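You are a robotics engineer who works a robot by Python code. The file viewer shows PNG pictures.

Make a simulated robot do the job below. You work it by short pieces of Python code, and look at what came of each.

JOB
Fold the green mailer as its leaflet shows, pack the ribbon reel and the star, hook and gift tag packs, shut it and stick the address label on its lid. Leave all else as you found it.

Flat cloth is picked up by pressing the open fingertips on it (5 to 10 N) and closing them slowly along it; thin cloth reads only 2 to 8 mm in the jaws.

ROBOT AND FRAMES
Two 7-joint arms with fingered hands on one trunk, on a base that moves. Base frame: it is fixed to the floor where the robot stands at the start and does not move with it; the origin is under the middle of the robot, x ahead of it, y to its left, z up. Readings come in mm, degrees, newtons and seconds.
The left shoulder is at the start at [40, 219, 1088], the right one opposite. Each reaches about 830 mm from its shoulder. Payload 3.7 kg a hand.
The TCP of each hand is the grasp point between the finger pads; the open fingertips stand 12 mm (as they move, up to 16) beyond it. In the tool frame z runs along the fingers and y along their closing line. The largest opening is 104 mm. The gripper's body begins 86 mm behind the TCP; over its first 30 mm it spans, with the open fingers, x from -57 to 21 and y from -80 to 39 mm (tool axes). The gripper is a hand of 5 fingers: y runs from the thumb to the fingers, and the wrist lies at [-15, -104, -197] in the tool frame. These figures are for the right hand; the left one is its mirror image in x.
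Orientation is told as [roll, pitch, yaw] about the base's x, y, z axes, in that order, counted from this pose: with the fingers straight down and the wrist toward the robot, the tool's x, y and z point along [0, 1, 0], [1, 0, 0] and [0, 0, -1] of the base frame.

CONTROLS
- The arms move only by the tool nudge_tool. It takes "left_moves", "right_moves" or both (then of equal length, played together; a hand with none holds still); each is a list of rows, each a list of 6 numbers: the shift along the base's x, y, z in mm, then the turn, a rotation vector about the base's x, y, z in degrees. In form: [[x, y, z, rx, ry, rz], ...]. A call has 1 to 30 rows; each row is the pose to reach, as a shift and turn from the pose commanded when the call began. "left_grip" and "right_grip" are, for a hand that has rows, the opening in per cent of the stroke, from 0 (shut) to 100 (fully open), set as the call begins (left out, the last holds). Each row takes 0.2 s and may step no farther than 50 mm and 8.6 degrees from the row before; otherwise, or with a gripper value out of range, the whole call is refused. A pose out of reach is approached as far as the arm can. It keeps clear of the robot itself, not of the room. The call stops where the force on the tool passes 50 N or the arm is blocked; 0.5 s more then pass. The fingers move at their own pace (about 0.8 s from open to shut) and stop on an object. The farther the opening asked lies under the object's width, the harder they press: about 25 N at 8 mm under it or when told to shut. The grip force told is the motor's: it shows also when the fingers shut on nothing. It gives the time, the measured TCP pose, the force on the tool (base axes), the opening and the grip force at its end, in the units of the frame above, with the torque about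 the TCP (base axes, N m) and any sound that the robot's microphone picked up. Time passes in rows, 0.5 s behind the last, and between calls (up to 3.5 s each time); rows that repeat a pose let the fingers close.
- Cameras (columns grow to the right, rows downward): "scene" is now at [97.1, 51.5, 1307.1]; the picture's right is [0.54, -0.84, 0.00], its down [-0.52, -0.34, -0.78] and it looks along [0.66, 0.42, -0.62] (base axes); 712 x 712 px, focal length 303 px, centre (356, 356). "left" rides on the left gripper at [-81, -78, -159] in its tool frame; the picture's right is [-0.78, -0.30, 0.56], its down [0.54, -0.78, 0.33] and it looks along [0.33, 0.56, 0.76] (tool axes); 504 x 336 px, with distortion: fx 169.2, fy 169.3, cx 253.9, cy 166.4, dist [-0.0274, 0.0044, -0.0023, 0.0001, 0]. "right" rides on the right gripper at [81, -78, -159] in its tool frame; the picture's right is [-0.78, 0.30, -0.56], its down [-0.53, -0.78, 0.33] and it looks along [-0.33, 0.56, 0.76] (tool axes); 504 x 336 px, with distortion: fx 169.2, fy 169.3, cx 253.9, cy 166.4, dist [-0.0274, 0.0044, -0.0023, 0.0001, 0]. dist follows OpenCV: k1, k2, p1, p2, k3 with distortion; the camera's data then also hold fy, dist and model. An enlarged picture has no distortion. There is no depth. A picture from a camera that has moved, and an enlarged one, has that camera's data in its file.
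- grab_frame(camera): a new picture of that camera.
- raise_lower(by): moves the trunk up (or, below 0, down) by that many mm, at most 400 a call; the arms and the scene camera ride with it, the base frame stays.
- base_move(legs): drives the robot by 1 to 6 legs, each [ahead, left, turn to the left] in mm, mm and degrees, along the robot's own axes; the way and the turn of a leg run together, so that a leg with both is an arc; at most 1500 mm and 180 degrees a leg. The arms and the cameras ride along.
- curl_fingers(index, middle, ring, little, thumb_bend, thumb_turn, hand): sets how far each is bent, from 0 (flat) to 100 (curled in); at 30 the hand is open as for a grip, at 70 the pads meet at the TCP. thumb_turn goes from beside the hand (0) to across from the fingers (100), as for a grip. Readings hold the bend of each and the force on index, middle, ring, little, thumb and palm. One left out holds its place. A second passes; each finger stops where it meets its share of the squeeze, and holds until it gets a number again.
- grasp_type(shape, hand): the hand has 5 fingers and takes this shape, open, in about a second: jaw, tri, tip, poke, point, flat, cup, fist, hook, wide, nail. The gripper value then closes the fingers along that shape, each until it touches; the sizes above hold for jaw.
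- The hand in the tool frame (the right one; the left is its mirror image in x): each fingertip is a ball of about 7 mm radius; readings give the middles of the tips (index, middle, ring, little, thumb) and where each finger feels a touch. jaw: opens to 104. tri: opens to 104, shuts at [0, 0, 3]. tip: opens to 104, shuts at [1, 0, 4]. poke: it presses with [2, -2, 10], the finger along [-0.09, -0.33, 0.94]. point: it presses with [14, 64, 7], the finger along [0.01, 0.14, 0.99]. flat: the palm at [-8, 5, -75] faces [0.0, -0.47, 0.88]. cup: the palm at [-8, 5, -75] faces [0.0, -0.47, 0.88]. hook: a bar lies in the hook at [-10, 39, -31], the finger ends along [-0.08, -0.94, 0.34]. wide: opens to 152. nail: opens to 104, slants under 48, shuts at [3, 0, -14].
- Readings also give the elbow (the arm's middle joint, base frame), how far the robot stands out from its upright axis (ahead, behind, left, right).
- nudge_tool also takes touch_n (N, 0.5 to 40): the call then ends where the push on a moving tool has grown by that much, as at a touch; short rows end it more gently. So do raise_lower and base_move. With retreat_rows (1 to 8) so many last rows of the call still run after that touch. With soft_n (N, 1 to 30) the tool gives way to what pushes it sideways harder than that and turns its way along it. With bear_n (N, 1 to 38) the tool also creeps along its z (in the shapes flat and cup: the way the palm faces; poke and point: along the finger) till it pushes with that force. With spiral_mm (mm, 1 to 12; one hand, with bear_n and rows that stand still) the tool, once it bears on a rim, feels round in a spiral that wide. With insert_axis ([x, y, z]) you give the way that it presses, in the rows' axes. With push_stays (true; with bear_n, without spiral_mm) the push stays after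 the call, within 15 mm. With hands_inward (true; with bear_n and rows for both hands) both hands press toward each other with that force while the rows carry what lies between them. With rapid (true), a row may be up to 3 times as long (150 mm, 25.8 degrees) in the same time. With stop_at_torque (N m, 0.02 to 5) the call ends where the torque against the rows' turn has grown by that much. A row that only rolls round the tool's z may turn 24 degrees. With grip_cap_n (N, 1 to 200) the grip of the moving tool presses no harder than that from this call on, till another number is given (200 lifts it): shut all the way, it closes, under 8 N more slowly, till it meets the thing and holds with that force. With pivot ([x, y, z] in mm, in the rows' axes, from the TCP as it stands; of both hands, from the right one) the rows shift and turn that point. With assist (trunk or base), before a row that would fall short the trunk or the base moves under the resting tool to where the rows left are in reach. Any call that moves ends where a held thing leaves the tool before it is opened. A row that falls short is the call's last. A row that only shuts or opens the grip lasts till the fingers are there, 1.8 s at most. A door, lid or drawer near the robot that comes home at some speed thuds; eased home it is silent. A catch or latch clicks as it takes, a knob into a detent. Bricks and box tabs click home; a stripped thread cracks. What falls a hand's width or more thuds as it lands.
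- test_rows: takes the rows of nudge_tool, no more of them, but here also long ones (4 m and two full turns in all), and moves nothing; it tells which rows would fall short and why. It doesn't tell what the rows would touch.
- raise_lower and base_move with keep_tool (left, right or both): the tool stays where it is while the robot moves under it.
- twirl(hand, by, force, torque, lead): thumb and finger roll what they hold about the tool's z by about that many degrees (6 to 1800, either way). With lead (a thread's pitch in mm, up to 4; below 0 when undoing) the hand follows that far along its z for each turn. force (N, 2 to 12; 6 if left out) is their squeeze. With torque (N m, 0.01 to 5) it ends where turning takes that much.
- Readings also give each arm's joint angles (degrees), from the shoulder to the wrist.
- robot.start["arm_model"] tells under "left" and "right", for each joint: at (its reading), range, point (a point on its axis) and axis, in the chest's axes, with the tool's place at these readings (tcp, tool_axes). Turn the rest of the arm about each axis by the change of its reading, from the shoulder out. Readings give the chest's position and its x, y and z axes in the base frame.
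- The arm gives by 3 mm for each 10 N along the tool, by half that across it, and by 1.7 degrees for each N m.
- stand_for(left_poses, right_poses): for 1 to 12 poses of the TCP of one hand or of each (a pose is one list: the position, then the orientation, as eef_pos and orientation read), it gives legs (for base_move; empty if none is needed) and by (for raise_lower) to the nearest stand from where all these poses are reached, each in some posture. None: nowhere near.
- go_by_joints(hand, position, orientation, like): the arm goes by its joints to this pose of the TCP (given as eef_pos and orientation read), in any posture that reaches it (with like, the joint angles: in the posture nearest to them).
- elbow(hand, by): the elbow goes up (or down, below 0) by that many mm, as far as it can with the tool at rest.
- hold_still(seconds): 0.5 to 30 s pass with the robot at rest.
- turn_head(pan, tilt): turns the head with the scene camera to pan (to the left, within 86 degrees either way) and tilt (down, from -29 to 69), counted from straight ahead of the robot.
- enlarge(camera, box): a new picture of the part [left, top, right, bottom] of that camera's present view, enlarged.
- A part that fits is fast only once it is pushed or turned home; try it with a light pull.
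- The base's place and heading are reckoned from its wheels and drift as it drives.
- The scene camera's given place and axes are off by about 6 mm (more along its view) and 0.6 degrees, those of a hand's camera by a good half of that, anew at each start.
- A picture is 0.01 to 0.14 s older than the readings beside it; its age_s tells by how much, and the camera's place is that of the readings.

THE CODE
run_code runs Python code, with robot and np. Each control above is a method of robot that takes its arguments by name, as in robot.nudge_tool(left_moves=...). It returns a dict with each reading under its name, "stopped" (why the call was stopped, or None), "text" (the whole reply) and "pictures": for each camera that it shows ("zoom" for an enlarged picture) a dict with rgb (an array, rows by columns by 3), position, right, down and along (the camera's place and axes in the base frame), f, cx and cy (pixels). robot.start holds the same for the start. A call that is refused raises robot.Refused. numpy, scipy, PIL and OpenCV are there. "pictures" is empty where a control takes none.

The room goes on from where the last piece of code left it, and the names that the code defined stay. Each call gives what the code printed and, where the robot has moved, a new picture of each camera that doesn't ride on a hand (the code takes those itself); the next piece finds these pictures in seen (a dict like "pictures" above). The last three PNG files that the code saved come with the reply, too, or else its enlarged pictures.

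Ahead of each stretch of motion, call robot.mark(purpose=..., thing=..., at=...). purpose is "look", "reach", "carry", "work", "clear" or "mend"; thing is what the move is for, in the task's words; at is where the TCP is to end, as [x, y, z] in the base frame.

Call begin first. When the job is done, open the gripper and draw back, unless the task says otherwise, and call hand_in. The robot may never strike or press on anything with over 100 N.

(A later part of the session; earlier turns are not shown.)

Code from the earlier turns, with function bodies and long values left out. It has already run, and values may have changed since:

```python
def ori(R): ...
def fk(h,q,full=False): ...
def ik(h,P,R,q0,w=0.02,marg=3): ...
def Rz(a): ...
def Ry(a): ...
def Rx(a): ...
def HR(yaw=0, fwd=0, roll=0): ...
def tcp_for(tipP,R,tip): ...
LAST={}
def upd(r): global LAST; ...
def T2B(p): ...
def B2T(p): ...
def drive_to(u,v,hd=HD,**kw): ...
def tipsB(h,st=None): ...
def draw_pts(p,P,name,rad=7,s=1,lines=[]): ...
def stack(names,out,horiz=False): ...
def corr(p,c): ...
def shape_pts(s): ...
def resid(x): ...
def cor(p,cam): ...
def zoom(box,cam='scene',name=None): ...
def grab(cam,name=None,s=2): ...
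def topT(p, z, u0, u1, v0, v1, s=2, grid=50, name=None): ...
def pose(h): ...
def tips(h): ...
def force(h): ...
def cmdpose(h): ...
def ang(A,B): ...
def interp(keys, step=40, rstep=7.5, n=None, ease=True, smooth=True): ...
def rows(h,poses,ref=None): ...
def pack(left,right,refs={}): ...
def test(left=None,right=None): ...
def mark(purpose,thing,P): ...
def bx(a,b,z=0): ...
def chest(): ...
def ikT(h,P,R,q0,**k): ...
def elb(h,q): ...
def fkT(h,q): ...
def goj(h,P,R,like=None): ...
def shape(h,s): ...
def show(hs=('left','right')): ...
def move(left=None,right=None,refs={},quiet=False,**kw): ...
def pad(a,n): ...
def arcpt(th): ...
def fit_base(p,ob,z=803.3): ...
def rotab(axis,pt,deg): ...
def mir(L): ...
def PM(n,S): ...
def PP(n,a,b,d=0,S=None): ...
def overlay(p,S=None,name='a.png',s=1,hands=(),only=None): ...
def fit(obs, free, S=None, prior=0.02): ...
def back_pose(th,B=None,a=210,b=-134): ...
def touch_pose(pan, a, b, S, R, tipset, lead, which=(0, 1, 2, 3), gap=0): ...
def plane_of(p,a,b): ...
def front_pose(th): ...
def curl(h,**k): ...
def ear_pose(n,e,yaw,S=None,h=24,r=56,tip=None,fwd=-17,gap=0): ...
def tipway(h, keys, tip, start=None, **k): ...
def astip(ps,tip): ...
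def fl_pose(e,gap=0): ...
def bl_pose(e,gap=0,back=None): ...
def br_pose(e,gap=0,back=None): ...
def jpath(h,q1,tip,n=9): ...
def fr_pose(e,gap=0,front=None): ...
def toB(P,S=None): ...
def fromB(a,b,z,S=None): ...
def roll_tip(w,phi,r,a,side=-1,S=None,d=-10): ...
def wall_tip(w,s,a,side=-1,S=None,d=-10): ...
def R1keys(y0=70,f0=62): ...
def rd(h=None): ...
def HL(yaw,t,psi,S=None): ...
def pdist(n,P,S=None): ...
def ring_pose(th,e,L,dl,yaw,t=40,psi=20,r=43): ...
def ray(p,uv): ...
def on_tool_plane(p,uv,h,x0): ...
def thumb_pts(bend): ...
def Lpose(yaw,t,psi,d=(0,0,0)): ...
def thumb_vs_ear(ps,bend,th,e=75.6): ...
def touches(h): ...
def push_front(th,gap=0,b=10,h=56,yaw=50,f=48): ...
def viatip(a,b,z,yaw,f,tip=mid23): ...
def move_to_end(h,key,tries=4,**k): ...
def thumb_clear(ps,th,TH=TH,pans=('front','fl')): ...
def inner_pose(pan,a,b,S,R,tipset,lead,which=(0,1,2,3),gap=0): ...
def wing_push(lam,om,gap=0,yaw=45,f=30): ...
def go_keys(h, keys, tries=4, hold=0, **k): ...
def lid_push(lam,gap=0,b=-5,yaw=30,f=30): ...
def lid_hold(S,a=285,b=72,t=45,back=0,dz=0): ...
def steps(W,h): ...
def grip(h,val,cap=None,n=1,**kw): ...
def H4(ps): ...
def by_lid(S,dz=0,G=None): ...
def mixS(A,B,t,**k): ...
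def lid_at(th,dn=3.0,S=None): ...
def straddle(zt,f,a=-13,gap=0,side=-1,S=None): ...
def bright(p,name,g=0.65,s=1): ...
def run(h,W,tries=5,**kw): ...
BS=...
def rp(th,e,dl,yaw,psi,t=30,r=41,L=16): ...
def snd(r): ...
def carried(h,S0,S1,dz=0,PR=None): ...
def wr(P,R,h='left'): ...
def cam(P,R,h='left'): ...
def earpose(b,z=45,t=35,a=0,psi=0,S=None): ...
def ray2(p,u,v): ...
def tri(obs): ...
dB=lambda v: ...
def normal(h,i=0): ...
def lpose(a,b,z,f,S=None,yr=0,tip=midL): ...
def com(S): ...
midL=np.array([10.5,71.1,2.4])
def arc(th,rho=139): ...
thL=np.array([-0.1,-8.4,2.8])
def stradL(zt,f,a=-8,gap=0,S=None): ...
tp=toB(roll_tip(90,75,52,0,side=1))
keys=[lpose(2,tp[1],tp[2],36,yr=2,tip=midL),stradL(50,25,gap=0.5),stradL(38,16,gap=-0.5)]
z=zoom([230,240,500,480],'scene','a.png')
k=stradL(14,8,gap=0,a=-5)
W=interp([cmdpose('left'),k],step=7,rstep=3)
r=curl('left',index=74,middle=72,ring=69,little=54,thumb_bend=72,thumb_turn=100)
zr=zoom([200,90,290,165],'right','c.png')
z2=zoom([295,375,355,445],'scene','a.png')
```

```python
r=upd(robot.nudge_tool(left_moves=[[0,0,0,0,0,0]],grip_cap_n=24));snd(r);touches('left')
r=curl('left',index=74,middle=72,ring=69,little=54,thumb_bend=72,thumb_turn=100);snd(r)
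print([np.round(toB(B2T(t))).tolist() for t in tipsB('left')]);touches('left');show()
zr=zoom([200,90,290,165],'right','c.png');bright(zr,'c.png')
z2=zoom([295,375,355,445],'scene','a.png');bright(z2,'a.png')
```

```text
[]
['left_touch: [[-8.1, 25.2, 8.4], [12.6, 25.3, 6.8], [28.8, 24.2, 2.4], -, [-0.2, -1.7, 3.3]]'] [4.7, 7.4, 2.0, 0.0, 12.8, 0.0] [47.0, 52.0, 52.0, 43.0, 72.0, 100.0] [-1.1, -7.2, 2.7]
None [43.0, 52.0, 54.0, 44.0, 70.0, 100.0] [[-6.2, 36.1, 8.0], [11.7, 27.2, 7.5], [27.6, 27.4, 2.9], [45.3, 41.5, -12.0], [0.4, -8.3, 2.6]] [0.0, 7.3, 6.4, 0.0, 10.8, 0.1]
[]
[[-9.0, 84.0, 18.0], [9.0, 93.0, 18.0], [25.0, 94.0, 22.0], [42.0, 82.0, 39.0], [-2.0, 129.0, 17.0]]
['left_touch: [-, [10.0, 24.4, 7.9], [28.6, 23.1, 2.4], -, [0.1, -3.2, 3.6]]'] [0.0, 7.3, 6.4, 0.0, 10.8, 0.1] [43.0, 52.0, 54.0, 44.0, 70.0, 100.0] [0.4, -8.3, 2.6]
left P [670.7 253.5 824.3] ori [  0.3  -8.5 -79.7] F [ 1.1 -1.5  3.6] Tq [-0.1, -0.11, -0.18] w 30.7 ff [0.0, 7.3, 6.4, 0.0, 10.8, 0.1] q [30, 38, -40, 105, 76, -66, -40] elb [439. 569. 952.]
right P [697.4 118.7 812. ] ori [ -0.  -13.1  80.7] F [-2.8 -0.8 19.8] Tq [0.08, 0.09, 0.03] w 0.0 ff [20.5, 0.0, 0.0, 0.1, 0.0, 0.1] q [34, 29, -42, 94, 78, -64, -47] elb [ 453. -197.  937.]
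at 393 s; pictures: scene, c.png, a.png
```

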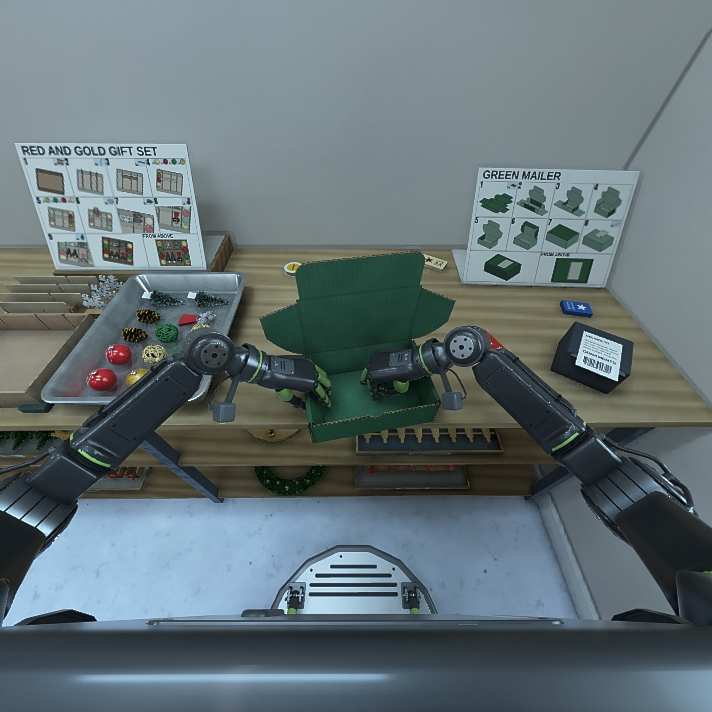

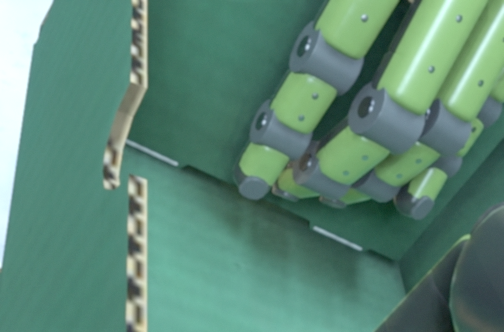

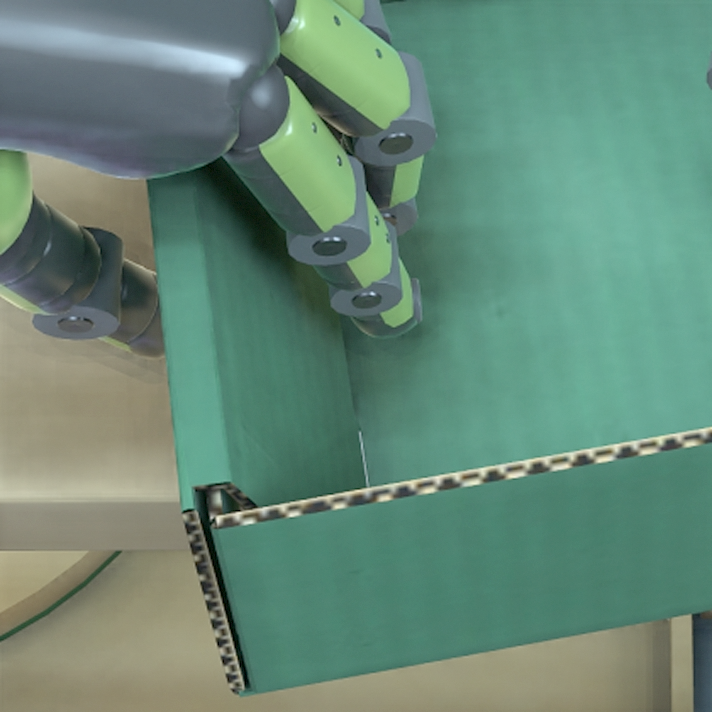

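```python
r=curl('left',index=88,middle=86,ring=84,thumb_bend=86,thumb_turn=100);snd(r)
print([np.round(toB(B2T(t))).tolist() for t in tipsB('left')]);touches('left');show();print(LAST['left_gripper_force'])
zr=zoom([200,90,290,165],'right','c.png');bright(zr,'c.png')
z2=zoom([295,375,355,445],'scene','a.png');bright(z2,'a.png')
```

```text
None [56.0, 57.0, 58.0, 43.0, 69.0, 100.0] [[-10.2, 21.8, 5.9], [10.7, 22.0, 6.1], [27.8, 21.9, 2.1], [45.9, 42.8, -12.6], [-1.4, -7.1, 1.6]] [8.0, 3.8, 3.8, 0.0, 14.4, 0.0]
[]
[[-12.0, 99.0, 17.0], [9.0, 99.0, 17.0], [26.0, 100.0, 22.0], [44.0, 81.0, 39.0], [-3.0, 129.0, 18.0]]
['left_touch: [[-10.0, 17.3, 6.7], [11.3, 17.3, 6.9], [28.5, 16.9, 2.0], -, [-0.8, -1.1, 3.1]]'] [8.0, 3.8, 3.8, 0.0, 14.4, 0.0] [56.0, 57.0, 58.0, 43.0, 69.0, 100.0] [-1.4, -7.1, 1.6]
left P [671.3 254.3 823.6] ori [  0.5  -8.  -79.7] F [ 3.3 -0.4  2.7] Tq [-0.09, -0.09, 0.01] w 15.4 ff [8.0, 3.8, 3.8, 0.0, 14.4, 0.0] q [30, 38, -40, 105, 76, -67, -40] elb [439. 570. 954.]
right P [697.5 116.  811.7] ori [ -0.  -13.1  80.7] F [-3.3 -3.6 20.9] Tq [0.09, 0.13, 0.01] w 0.0 ff [21.1, 0.1, 0.1, 0.0, 0.0, 0.0] q [34, 29, -42, 95, 78, -64, -47] elb [ 455. -198.  941.]
15.1
at 395 s; pictures: scene, c.png, a.png
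```

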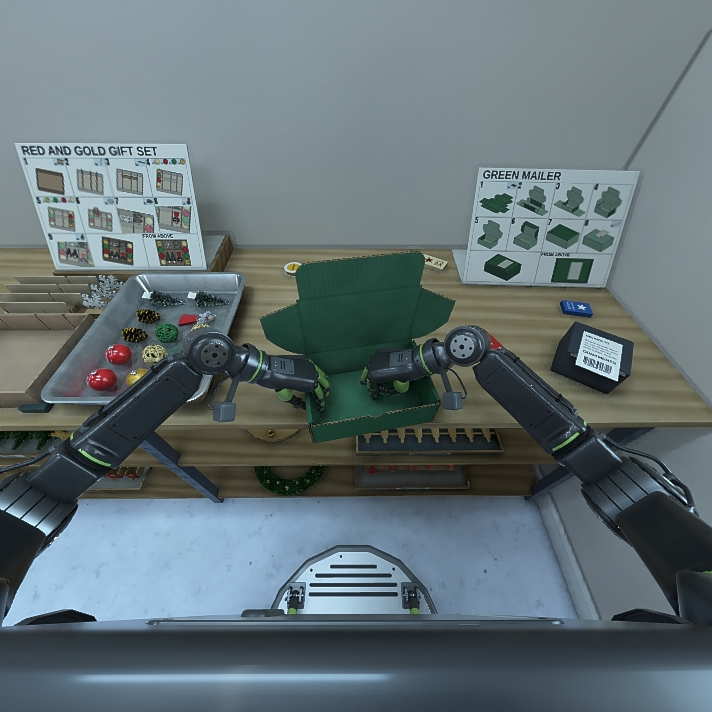

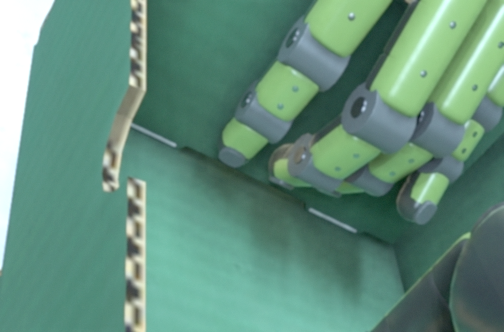

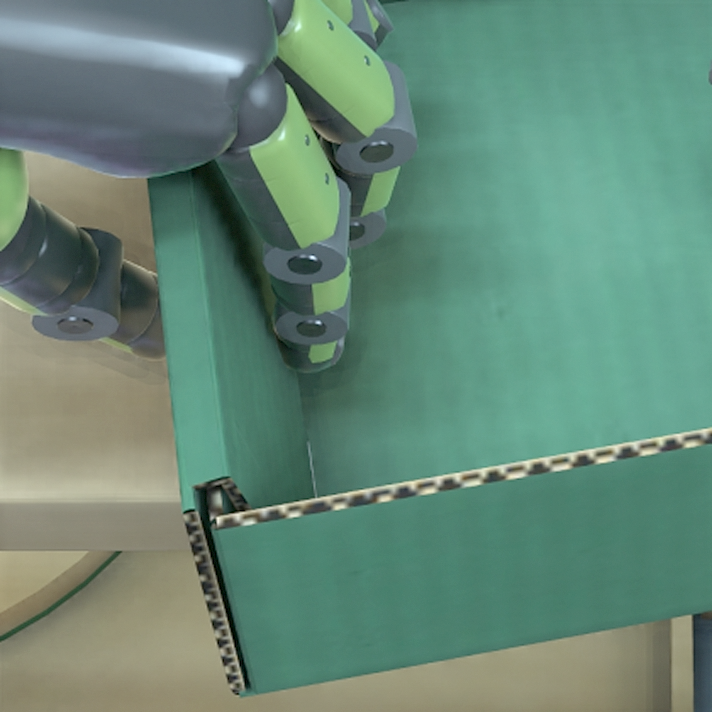

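```python
r=curl('left',index=88,middle=86,ring=84,thumb_bend=86,thumb_turn=100);snd(r)
print([np.round(toB(B2T(t))).tolist() for t in tipsB('left')]);touches('left');show();print(LAST['left_gripper_force'])
zr=zoom([200,90,290,165],'right','c.png');bright(zr,'c.png')
z2=zoom([295,375,355,445],'scene','a.png');bright(z2,'a.png')
```

```text
None [58.0, 59.0, 60.0, 42.0, 69.0, 100.0] [[-5.9, 20.0, 6.6], [11.9, 18.5, 7.0], [29.3, 19.6, 2.8], [46.1, 43.7, -13.0], [-0.2, -6.9, 1.3]] [5.0, 5.1, 5.9, 0.0, 15.4, 0.1]
[]
[[-10.0, 101.0, 17.0], [8.0, 103.0, 16.0], [25.0, 102.0, 20.0], [42.0, 80.0, 40.0], [-4.0, 129.0, 18.0]]
['left_touch: [[-6.5, 14.4, 5.8], [12.3, 14.0, 7.2], [28.9, 14.0, 1.8], -, [0.1, -2.4, 2.8]]'] [5.0, 5.1, 5.9, 0.0, 15.4, 0.1] [58.0, 59.0, 60.0, 42.0, 69.0, 100.0] [-0.2, -6.9, 1.3]
left P [669.5 254.3 823.6] ori [  0.4  -8.  -80. ] F [0.6 0.1 3.8] Tq [-0.04, -0.13, -0.22] w 12.6 ff [5.0, 5.1, 5.9, 0.0, 15.4, 0.1] q [30, 38, -40, 105, 76, -67, -40] elb [439. 570. 954.]
right P [697.4 115.5 811.2] ori [ -0.1 -13.   80.7] F [-2.7 -2.2 20. ] Tq [0.14, 0.07, 0.02] w 0.0 ff [20.3, 0.1, 0.0, 0.0, 0.1, 0.0] q [34, 29, -42, 94, 78, -64, -47] elb [ 455. -198.  941.]
15.6
at 396 s; pictures: scene, c.png, a.png
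```

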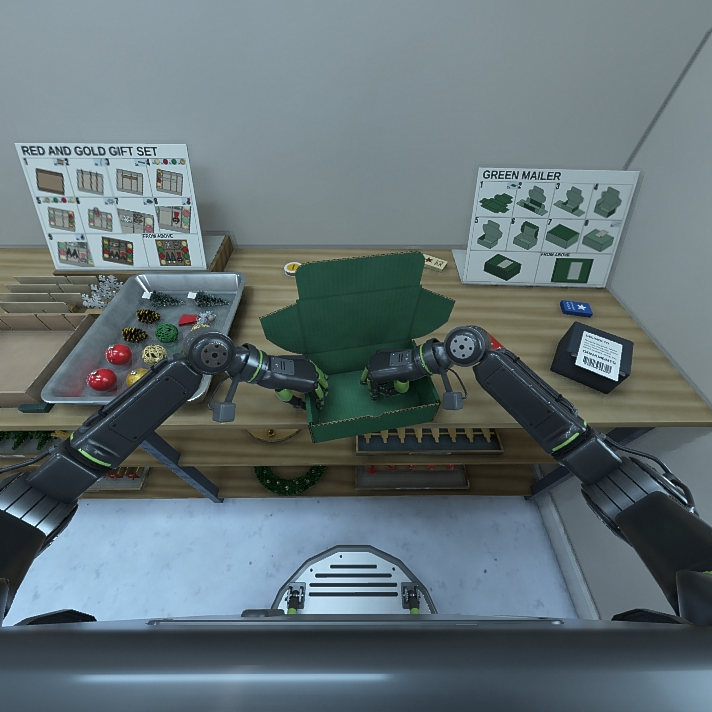

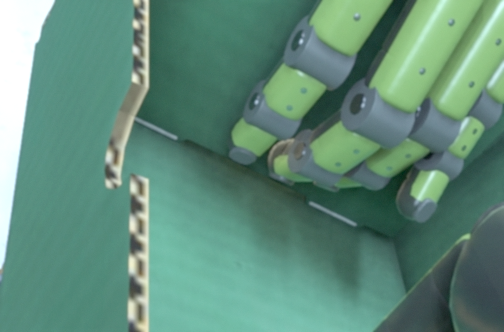

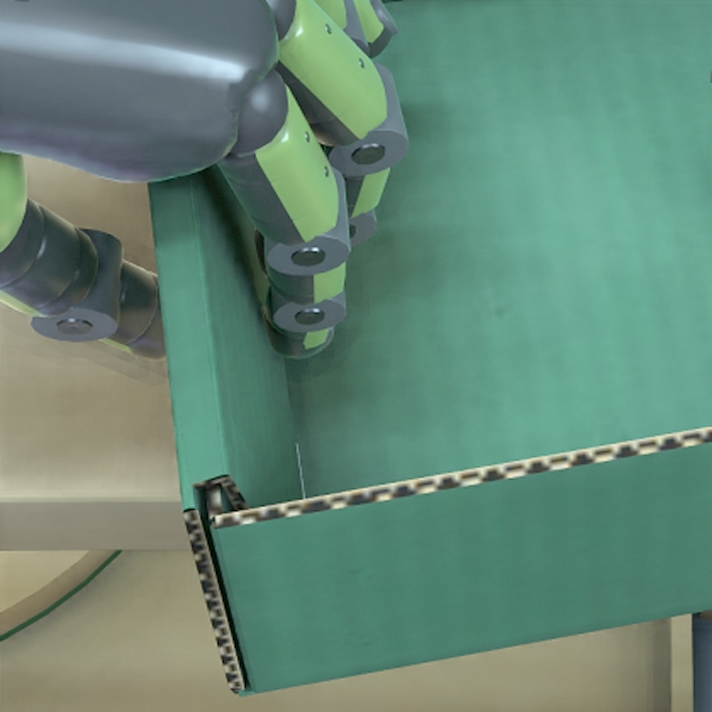

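```python
r=upd(robot.nudge_tool(left_moves=[[0,0,0,0,0,0]],grip_cap_n=200));snd(r);touches('left')
if 'click' not in r['text']:
    r=curl('left',index=88,middle=86,ring=84,thumb_bend=86,thumb_turn=100);snd(r)
print([np.round(toB(B2T(t))).tolist() for t in tipsB('left')]);touches('left');show();print(LAST['left_gripper_force'])
zr=zoom([200,90,290,165],'right','c.png');bright(zr,'c.png')
z2=zoom([295,375,355,445],'scene','a.png');bright(z2,'a.png')
```

```text
[]
['left_touch: [[-4.5, 14.7, 5.5], [11.7, 13.9, 7.0], [29.7, 14.4, 1.9], -, [-0.9, -2.2, 2.7]]'] [5.2, 4.8, 5.6, 0.1, 15.1, 0.0] [58.0, 59.0, 60.0, 43.0, 69.0, 100.0] [-1.1, -7.0, 2.0]
None [64.0, 64.0, 65.0, 43.0, 65.0, 100.0] [[-6.7, 11.8, 5.6], [11.0, 12.5, 5.5], [28.4, 13.6, 1.1], [45.0, 42.8, -11.7], [-1.1, -6.2, 0.9]] [4.8, 5.4, 4.7, 0.0, 14.8, 0.0]
[]
[[-10.0, 110.0, 15.0], [8.0, 110.0, 15.0], [25.0, 109.0, 19.0], [41.0, 82.0, 36.0], [-4.0, 129.0, 17.0]]
['left_touch: [[-7.2, 8.4, 4.7], [11.0, 7.5, 4.7], [28.6, 8.3, 0.1], -, [-1.0, -0.8, 2.4]]'] [4.8, 5.4, 4.7, 0.0, 14.8, 0.0] [64.0, 64.0, 65.0, 43.0, 65.0, 100.0] [-1.1, -6.2, 0.9]
left P [669.9 255.  821.9] ori [  0.1  -7.8 -79.9] F [ 1.3  1.4 -0.2] Tq [-0.01, -0.02, -0.15] w 5.4 ff [4.8, 5.4, 4.7, 0.0, 14.8, 0.0] q [30, 38, -40, 105, 76, -67, -40] elb [439. 570. 954.]
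right P [697.2 117.8 812.3] ori [  0.1 -12.9  80.8] F [-4.1 -2.3 18.9] Tq [0.1, 0.11, 0.04] w 0.0 ff [19.7, 0.1, 0.1, 0.1, 0.0, 0.0] q [34, 29, -42, 94, 78, -64, -47] elb [ 455. -198.  941.]
15.4
at 398 s; pictures: scene, c.png, a.png
```

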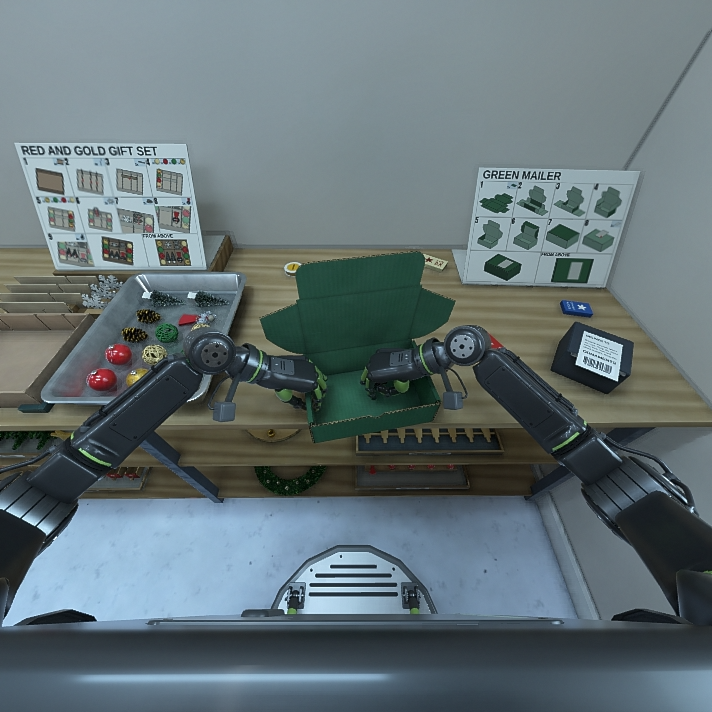

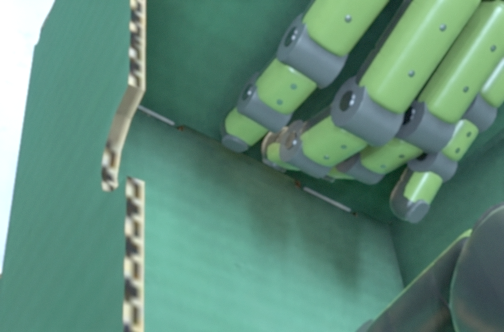

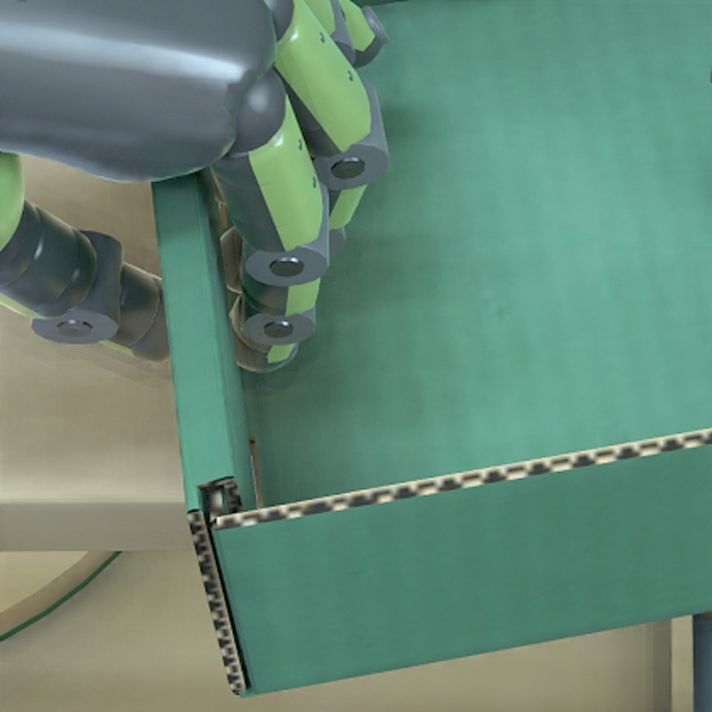

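```python
r=upd(robot.nudge_tool(left_moves=[[0,0,-1,0,0,0],[0,0,-2,0,0,0]],grip_cap_n=5));snd(r);touches('left');show()
print([np.round(toB(B2T(t)),1).tolist() for t in tipsB('left')])
zr=zoom([215,105,275,155],'right','c.png');bright(zr,'c.png')
z2=zoom([300,395,340,440],'scene','a.png');bright(z2,'a.png')
```

```text
[]
['left_touch: [[-8.1, 7.3, 4.6], [11.4, 8.7, 4.7], [29.7, 8.9, 0.6], -, [-1.7, -1.0, 1.6]]'] [3.2, 3.8, 3.3, 0.0, 9.4, 0.0] [63.0, 64.0, 65.0, 43.0, 65.0, 100.0] [-1.1, -6.2, 0.9]
left P [669.4 255.  821.8] ori [  0.2  -7.9 -79.7] F [2.6 0.1 2.1] Tq [-0.0, -0.06, -0.15] w 5.8 ff [3.2, 3.8, 3.3, 0.0, 9.4, 0.0] q [30, 38, -40, 105, 76, -67, -40] elb [437. 569. 956.]
right P [697.5 119.8 812.2] ori [  0.1 -13.1  80.7] F [-1.1  0.2 19.2] Tq [0.1, 0.11, 0.02] w 0.0 ff [19.4, 0.0, 0.0, 0.1, 0.0, 0.0] q [34, 29, -42, 94, 78, -64, -47] elb [ 452. -200.  939.]
[[-10.8, 108.9, 14.4], [7.2, 109.7, 14.8], [24.6, 109.2, 19.4], [42.8, 81.0, 37.6], [-4.9, 128.9, 16.8]]
at 399 s; pictures: scene, c.png, a.png
```

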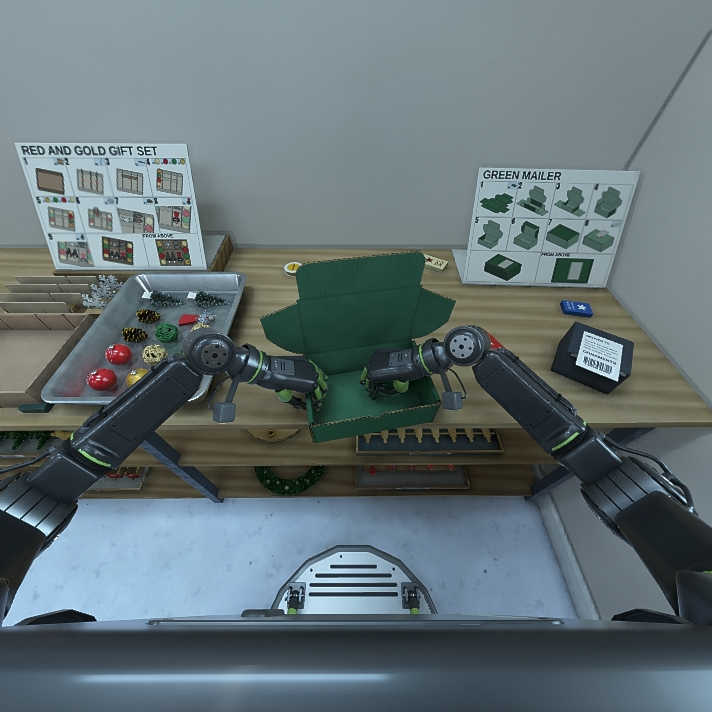

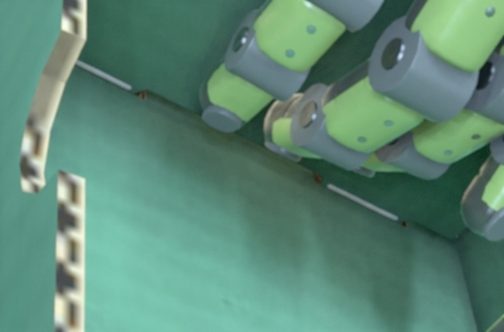

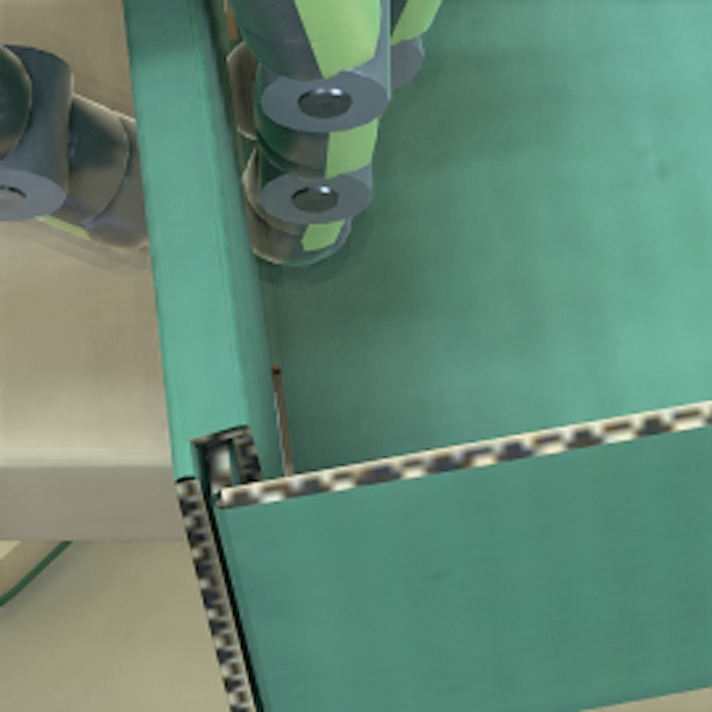

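```python
BS.update(sl=90,il=90,bl=89,fl=89)
PL,RL=cmdpose('left');PR,RR=pose('right');refR=(PR+[0,0,-12],RR)
kL=(PL+[46,-3,0.5],Rz(-9)@RL)
Sx=dict(BS);Sx['yaw']=0;e0=fromB(0,118,0)+[46,-3,0];e1=fromB(0,118,0,Sx);Sx['u']+=e0[0]-e1[0];Sx['v']+=e0[1]-e1[1];print(Sx['u'],Sx['v'])
Rp=HR(12,26);tr=np.array(LAST['right_fingertips'][0])
Ph=tcp_for(fromB(-62,112,110,Sx),Rp,tr)
keys=[refR,(PR+[0,0,30],RR),(PR+[-8,15,92],HR(66,16)),((PR+Ph)/2+[-12,10,62],HR(38,21)),(Ph,Rp)]
WR=interp(keys,step=30,rstep=6.5);n=len(WR)
WL=[(PL,RL)]*4+interp([(PL,RL),kL],n=n-6)
print(n,ikT('right',Ph,Rp,LAST['right_joint angles']))
t=test(left=WL,right=WR)
for w in WR: print(np.round(toB(w[0])),ori(w[1]))
```

```text
720.0821243218434 129.88999173739217
16 (array([ 10.7,  -7.1, -52.8, 120.5, -33.3, -80.6,  31.4]), np.float64(0.03024869862281223))
TEST: every row is in reach
left fingertips at the last pose, as now bent (base frame): [[437.0, 606.0, 817.0], [451.0, 616.0, 818.0], [465.0, 628.0, 822.0], [496.0, 615.0, 840.0], [430.0, 625.0, 819.0]]
right fingertips at the last pose, as now bent (base frame): [[396.0, 577.0, 908.0], [389.0, 552.0, 951.0], [397.0, 537.0, 957.0], [402.0, 526.0, 963.0], [380.0, 565.0, 946.0]]
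[ -0. -15.   2.] [  0.1 -13.1  80.7]
[ -0. -15.  17.] [  0.1 -13.1  80.7]
[ -0. -15.  40.] [  0.1 -13.2  80.4]
[ -2. -11.  70.] [ -0.  -14.3  74.5]
[-4. -3. 95.] [ -0.  -15.5  68.6]
[ -7.   6. 105.] [ -0.1 -16.6  62.7]
[-10.  18. 112.] [ -0.3 -17.6  56.9]
[-14.  31. 117.] [ -0.3 -18.7  50.9]
[-17.  44. 121.] [ -0.2 -19.8  45. ]
[-19.  57. 122.] [ -0.  -20.8  39. ]
[-19.  69. 122.] [ -0.2 -21.9  33.1]
[-19.  81. 121.] [ -0.3 -23.1  27.3]
[-19.  92. 119.] [ -0.3 -24.2  21.3]
[-18. 102. 116.] [ -0.2 -25.2  16.2]
[-17. 108. 113.] [ -0.  -25.8  13. ]
[-17. 110. 112.] [ -0. -26.  12.]
at 399 s; pictures: scene
```

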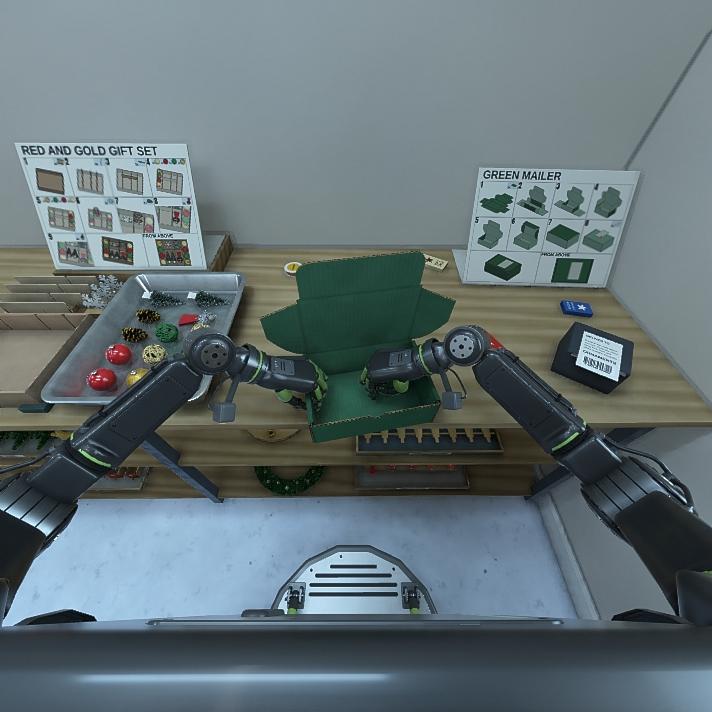

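```python
mark('reach','spine of the left side wall',Ph)
r=move(left=WL,right=WR,refs={'right':refR});touches('left')
z=zoom([230,240,500,480],'scene','a.png')
overlay(z,Sx,'a.png',hands=('left','right'))
pr=grab('right','b.png',2);pl=grab('left','c.png',2)
```

```text
NOTE: ['heard: click, click']
left P [715.3 253.5 819.8] ori [ -0.2  -7.9 -88.5] F [-2.   0.1  3.4] Tq [-0.02, -0.01, -0.03] w 7.4 ff [3.2, 1.8, 0.9, 0.0, 6.7, 0.0] q [39, 32, -42, 89, 84, -74, -55] elb [479. 533. 964.]
right P [658.2 238.8 918.1] ori [ -0.4 -24.8  12.4] F [-0.3  0.3  0.3] Tq [0.01, 0.03, 0.0] w 0.0 ff [0.0, 0.0, 0.0, 0.0, 0.0, 0.0] q [24, 1, -62, 122, -25, -91, 45] elb [426. -48. 884.]
['left_touch: [[-7.9, 9.7, 5.1], [10.4, 6.7, 4.1], [27.9, 5.4, -1.3], -, [-1.0, -0.1, 2.2]]'] [3.2, 1.8, 0.9, 0.0, 6.7, 0.0] [61.0, 65.0, 68.0, 42.0, 63.0, 100.0] [-1.9, -6.2, 0.4]
at 402 s; pictures: scene, a.png, b.png, c.png
```

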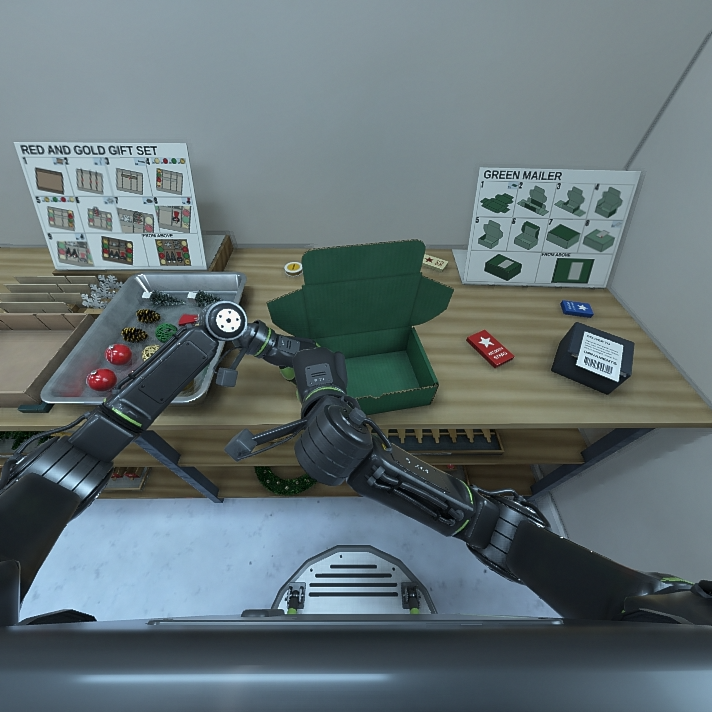

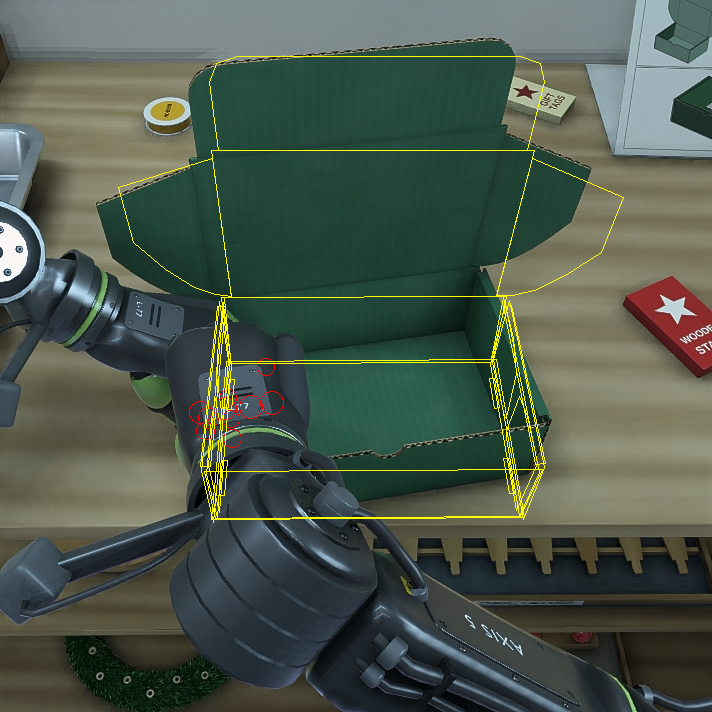

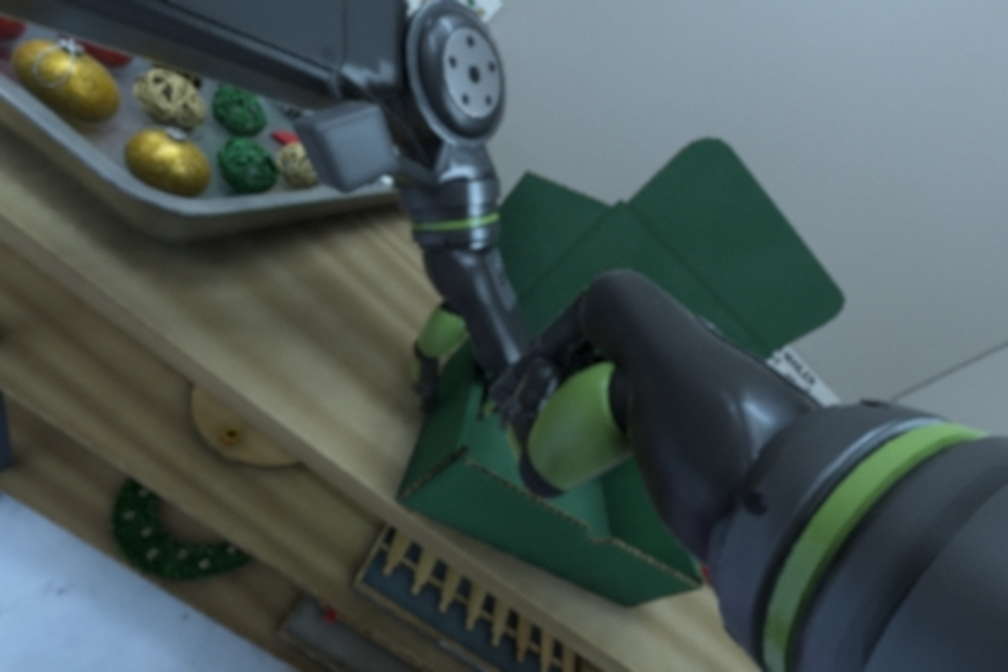

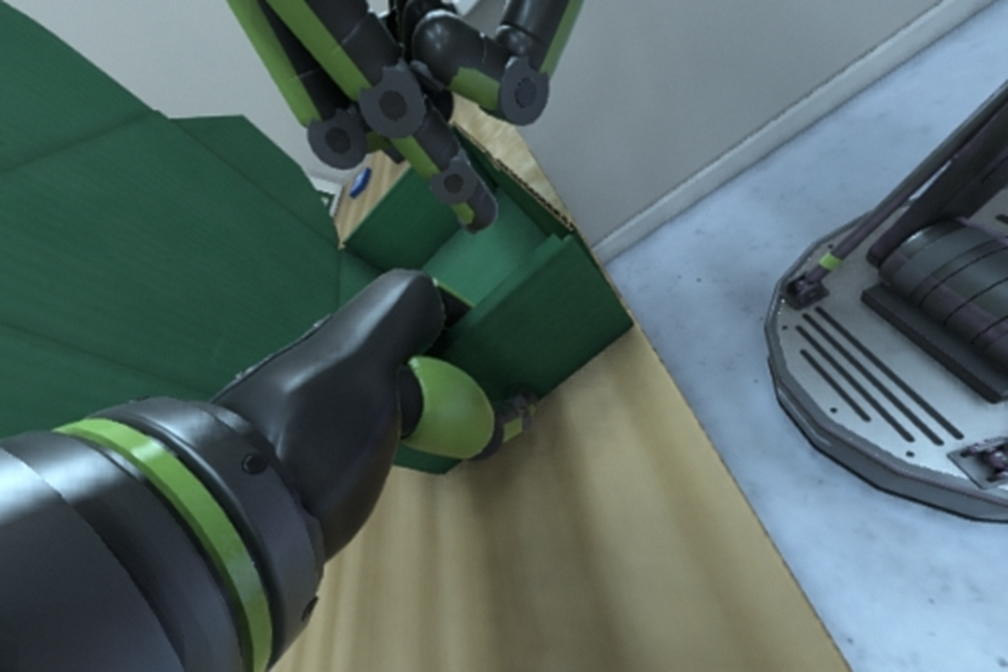

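```python
mark('clear','left side wall of the mailer',pose('left')[0]+[0,0,100])
r=shape('left','jaw');snd(r);show()
z=zoom([230,240,500,480],'scene','a.png')
zr=zoom([180,150,330,250],'right','b.png');bright(zr,'b.png')
zl=zoom([170,80,330,190],'left','c.png');bright(zl,'c.png')
```

```text
None [32.0, 33.0, 34.0, 32.0, 34.0, 99.0] [[-6.3, 56.7, 2.8], [11.8, 53.6, 4.7], [28.2, 53.8, 2.7], [43.1, 56.4, -18.3], [0.1, -55.7, 3.4]]
[]
left P [715.6 253.4 819.4] ori [  0.   -7.9 -88.5] F [-0.7  0.5 -0.4] Tq [0.02, 0.01, -0.01] w 96.1 ff [0.1, 0.0, 0.0, 0.1, 0.1, 0.0] q [39, 32, -42, 89, 83, -74, -55] elb [479. 533. 964.]
right P [658.6 238.5 917.8] ori [ -0.3 -24.8  12.5] F [-0.6 -0.  -0.7] Tq [0.02, 0.01, -0.01] w 0.0 ff [0.0, 0.1, 0.0, 0.0, 0.1, 0.0] q [24, 2, -62, 122, -25, -91, 45] elb [426. -48. 884.]
at 404 s; pictures: scene, a.png, b.png, c.png
```

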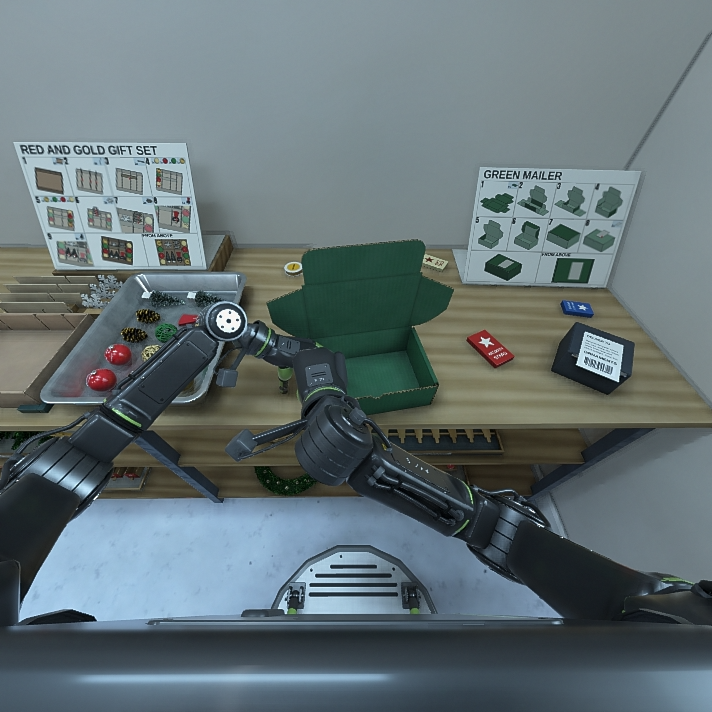

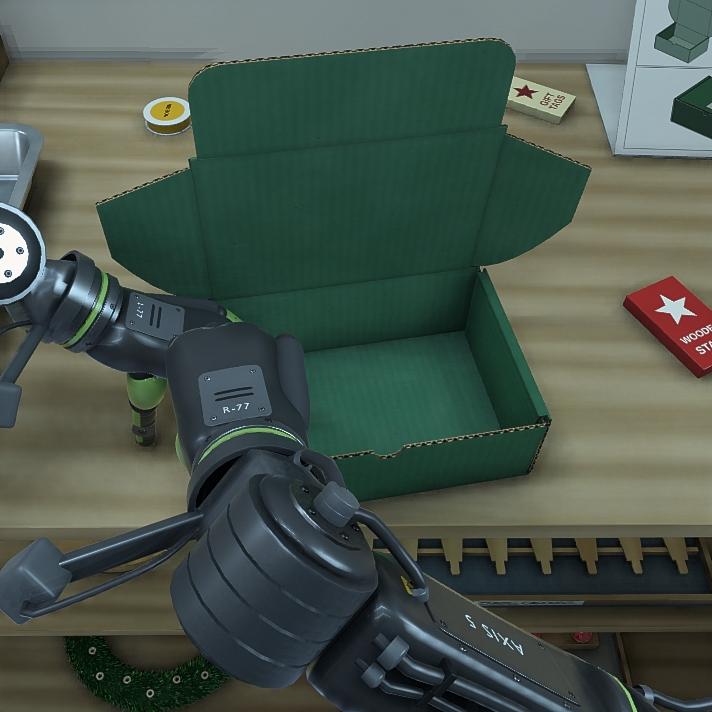

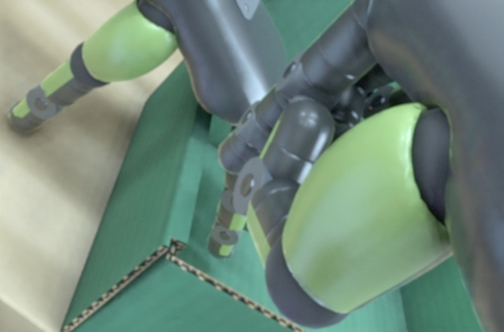

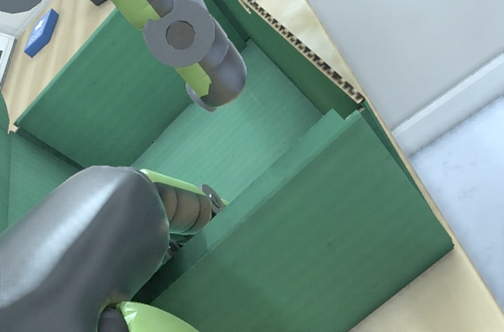

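```python
obs=[(z,'front',-154,-117.5,(546,424)),(z,'base',-77.5,-120.5,(529,473),-3),(z,'back',154,-117.5,(481,267)),(z,'base',77.5,-112,(464,331)),
(z,'lid',305,109.5,(190,160)),(z,'lid',305,-109.5,(506,126)),(z,'wl',275,177.5,(96,204)),(z,'wr',275,-177.5,(591,169))]
S=fit(obs,['u','v','yaw','front','back','lid','wl','wr'],dict(BS,u=742,v=135,yaw=12));BS.update(S);Y=BS['yaw']
zs=zoom([455,315,525,385],'scene','a.png')
zh=zoom([550,280,605,335],'scene','b.png')
zt=zoom([408,240,458,290],'scene','c.png')
```

```text
{'u': 737.8, 'v': 131.6, 'yaw': 9.9, 'front': 86.7, 'back': 85.5, 'lid': 8.3, 'wl': -0.5, 'wr': 18.1} res [ 0.8 -0.3 -0.8  1.5 -1.2  0.7 -0.8 -1.4  1.  -0.1 -0.3  0.1  0.7 -0.   0.1 -0. ]
at 407 s; pictures: a.png, b.png, c.png
```

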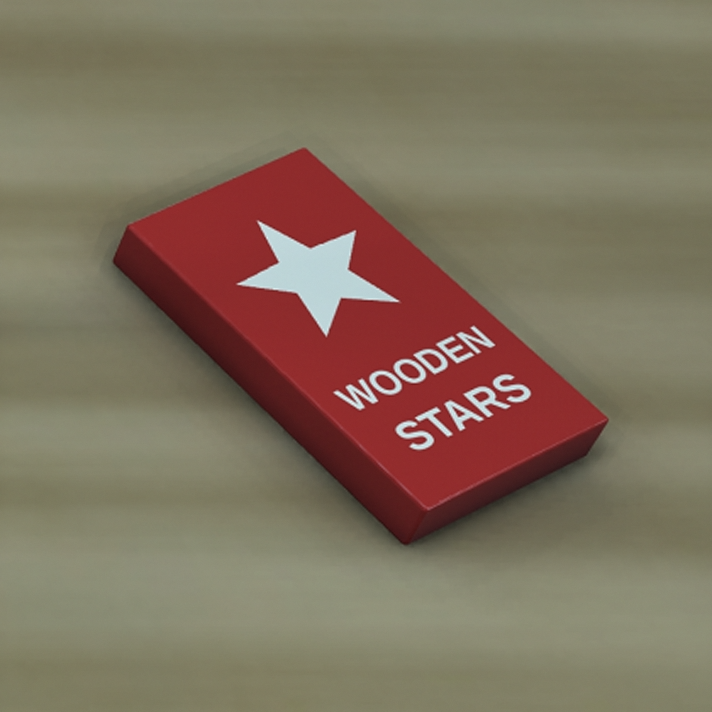

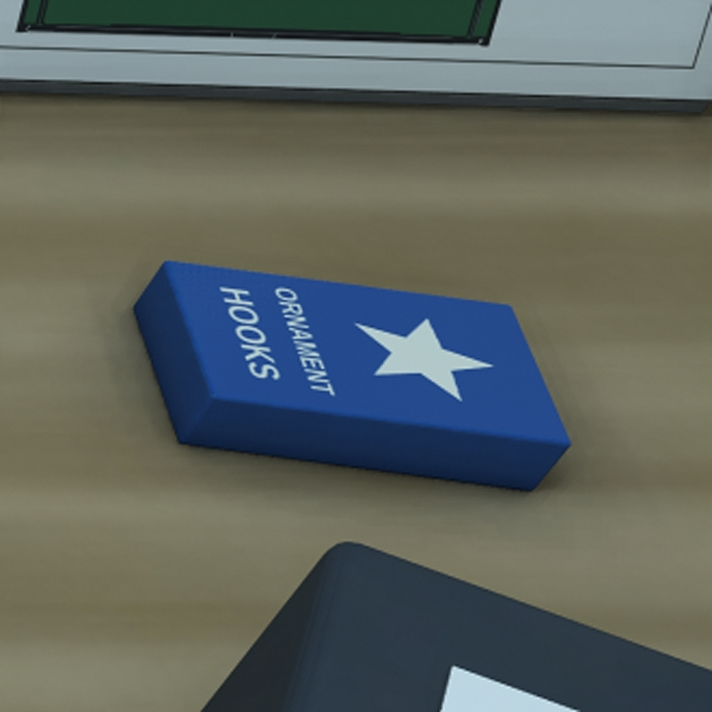

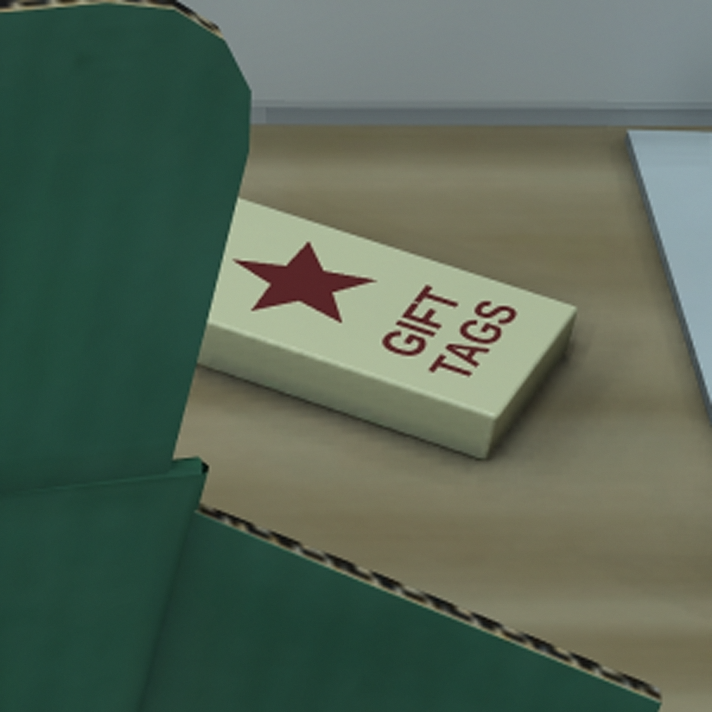

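```python
zre=zoom([273,249,313,289],'scene','a.png')
zd=zoom([540,305,645,410],'scene','b.png')
zlf=zoom([462,150,645,295],'scene','c.png')
```

```text
at 409 s; pictures: a.png, b.png, c.png
```

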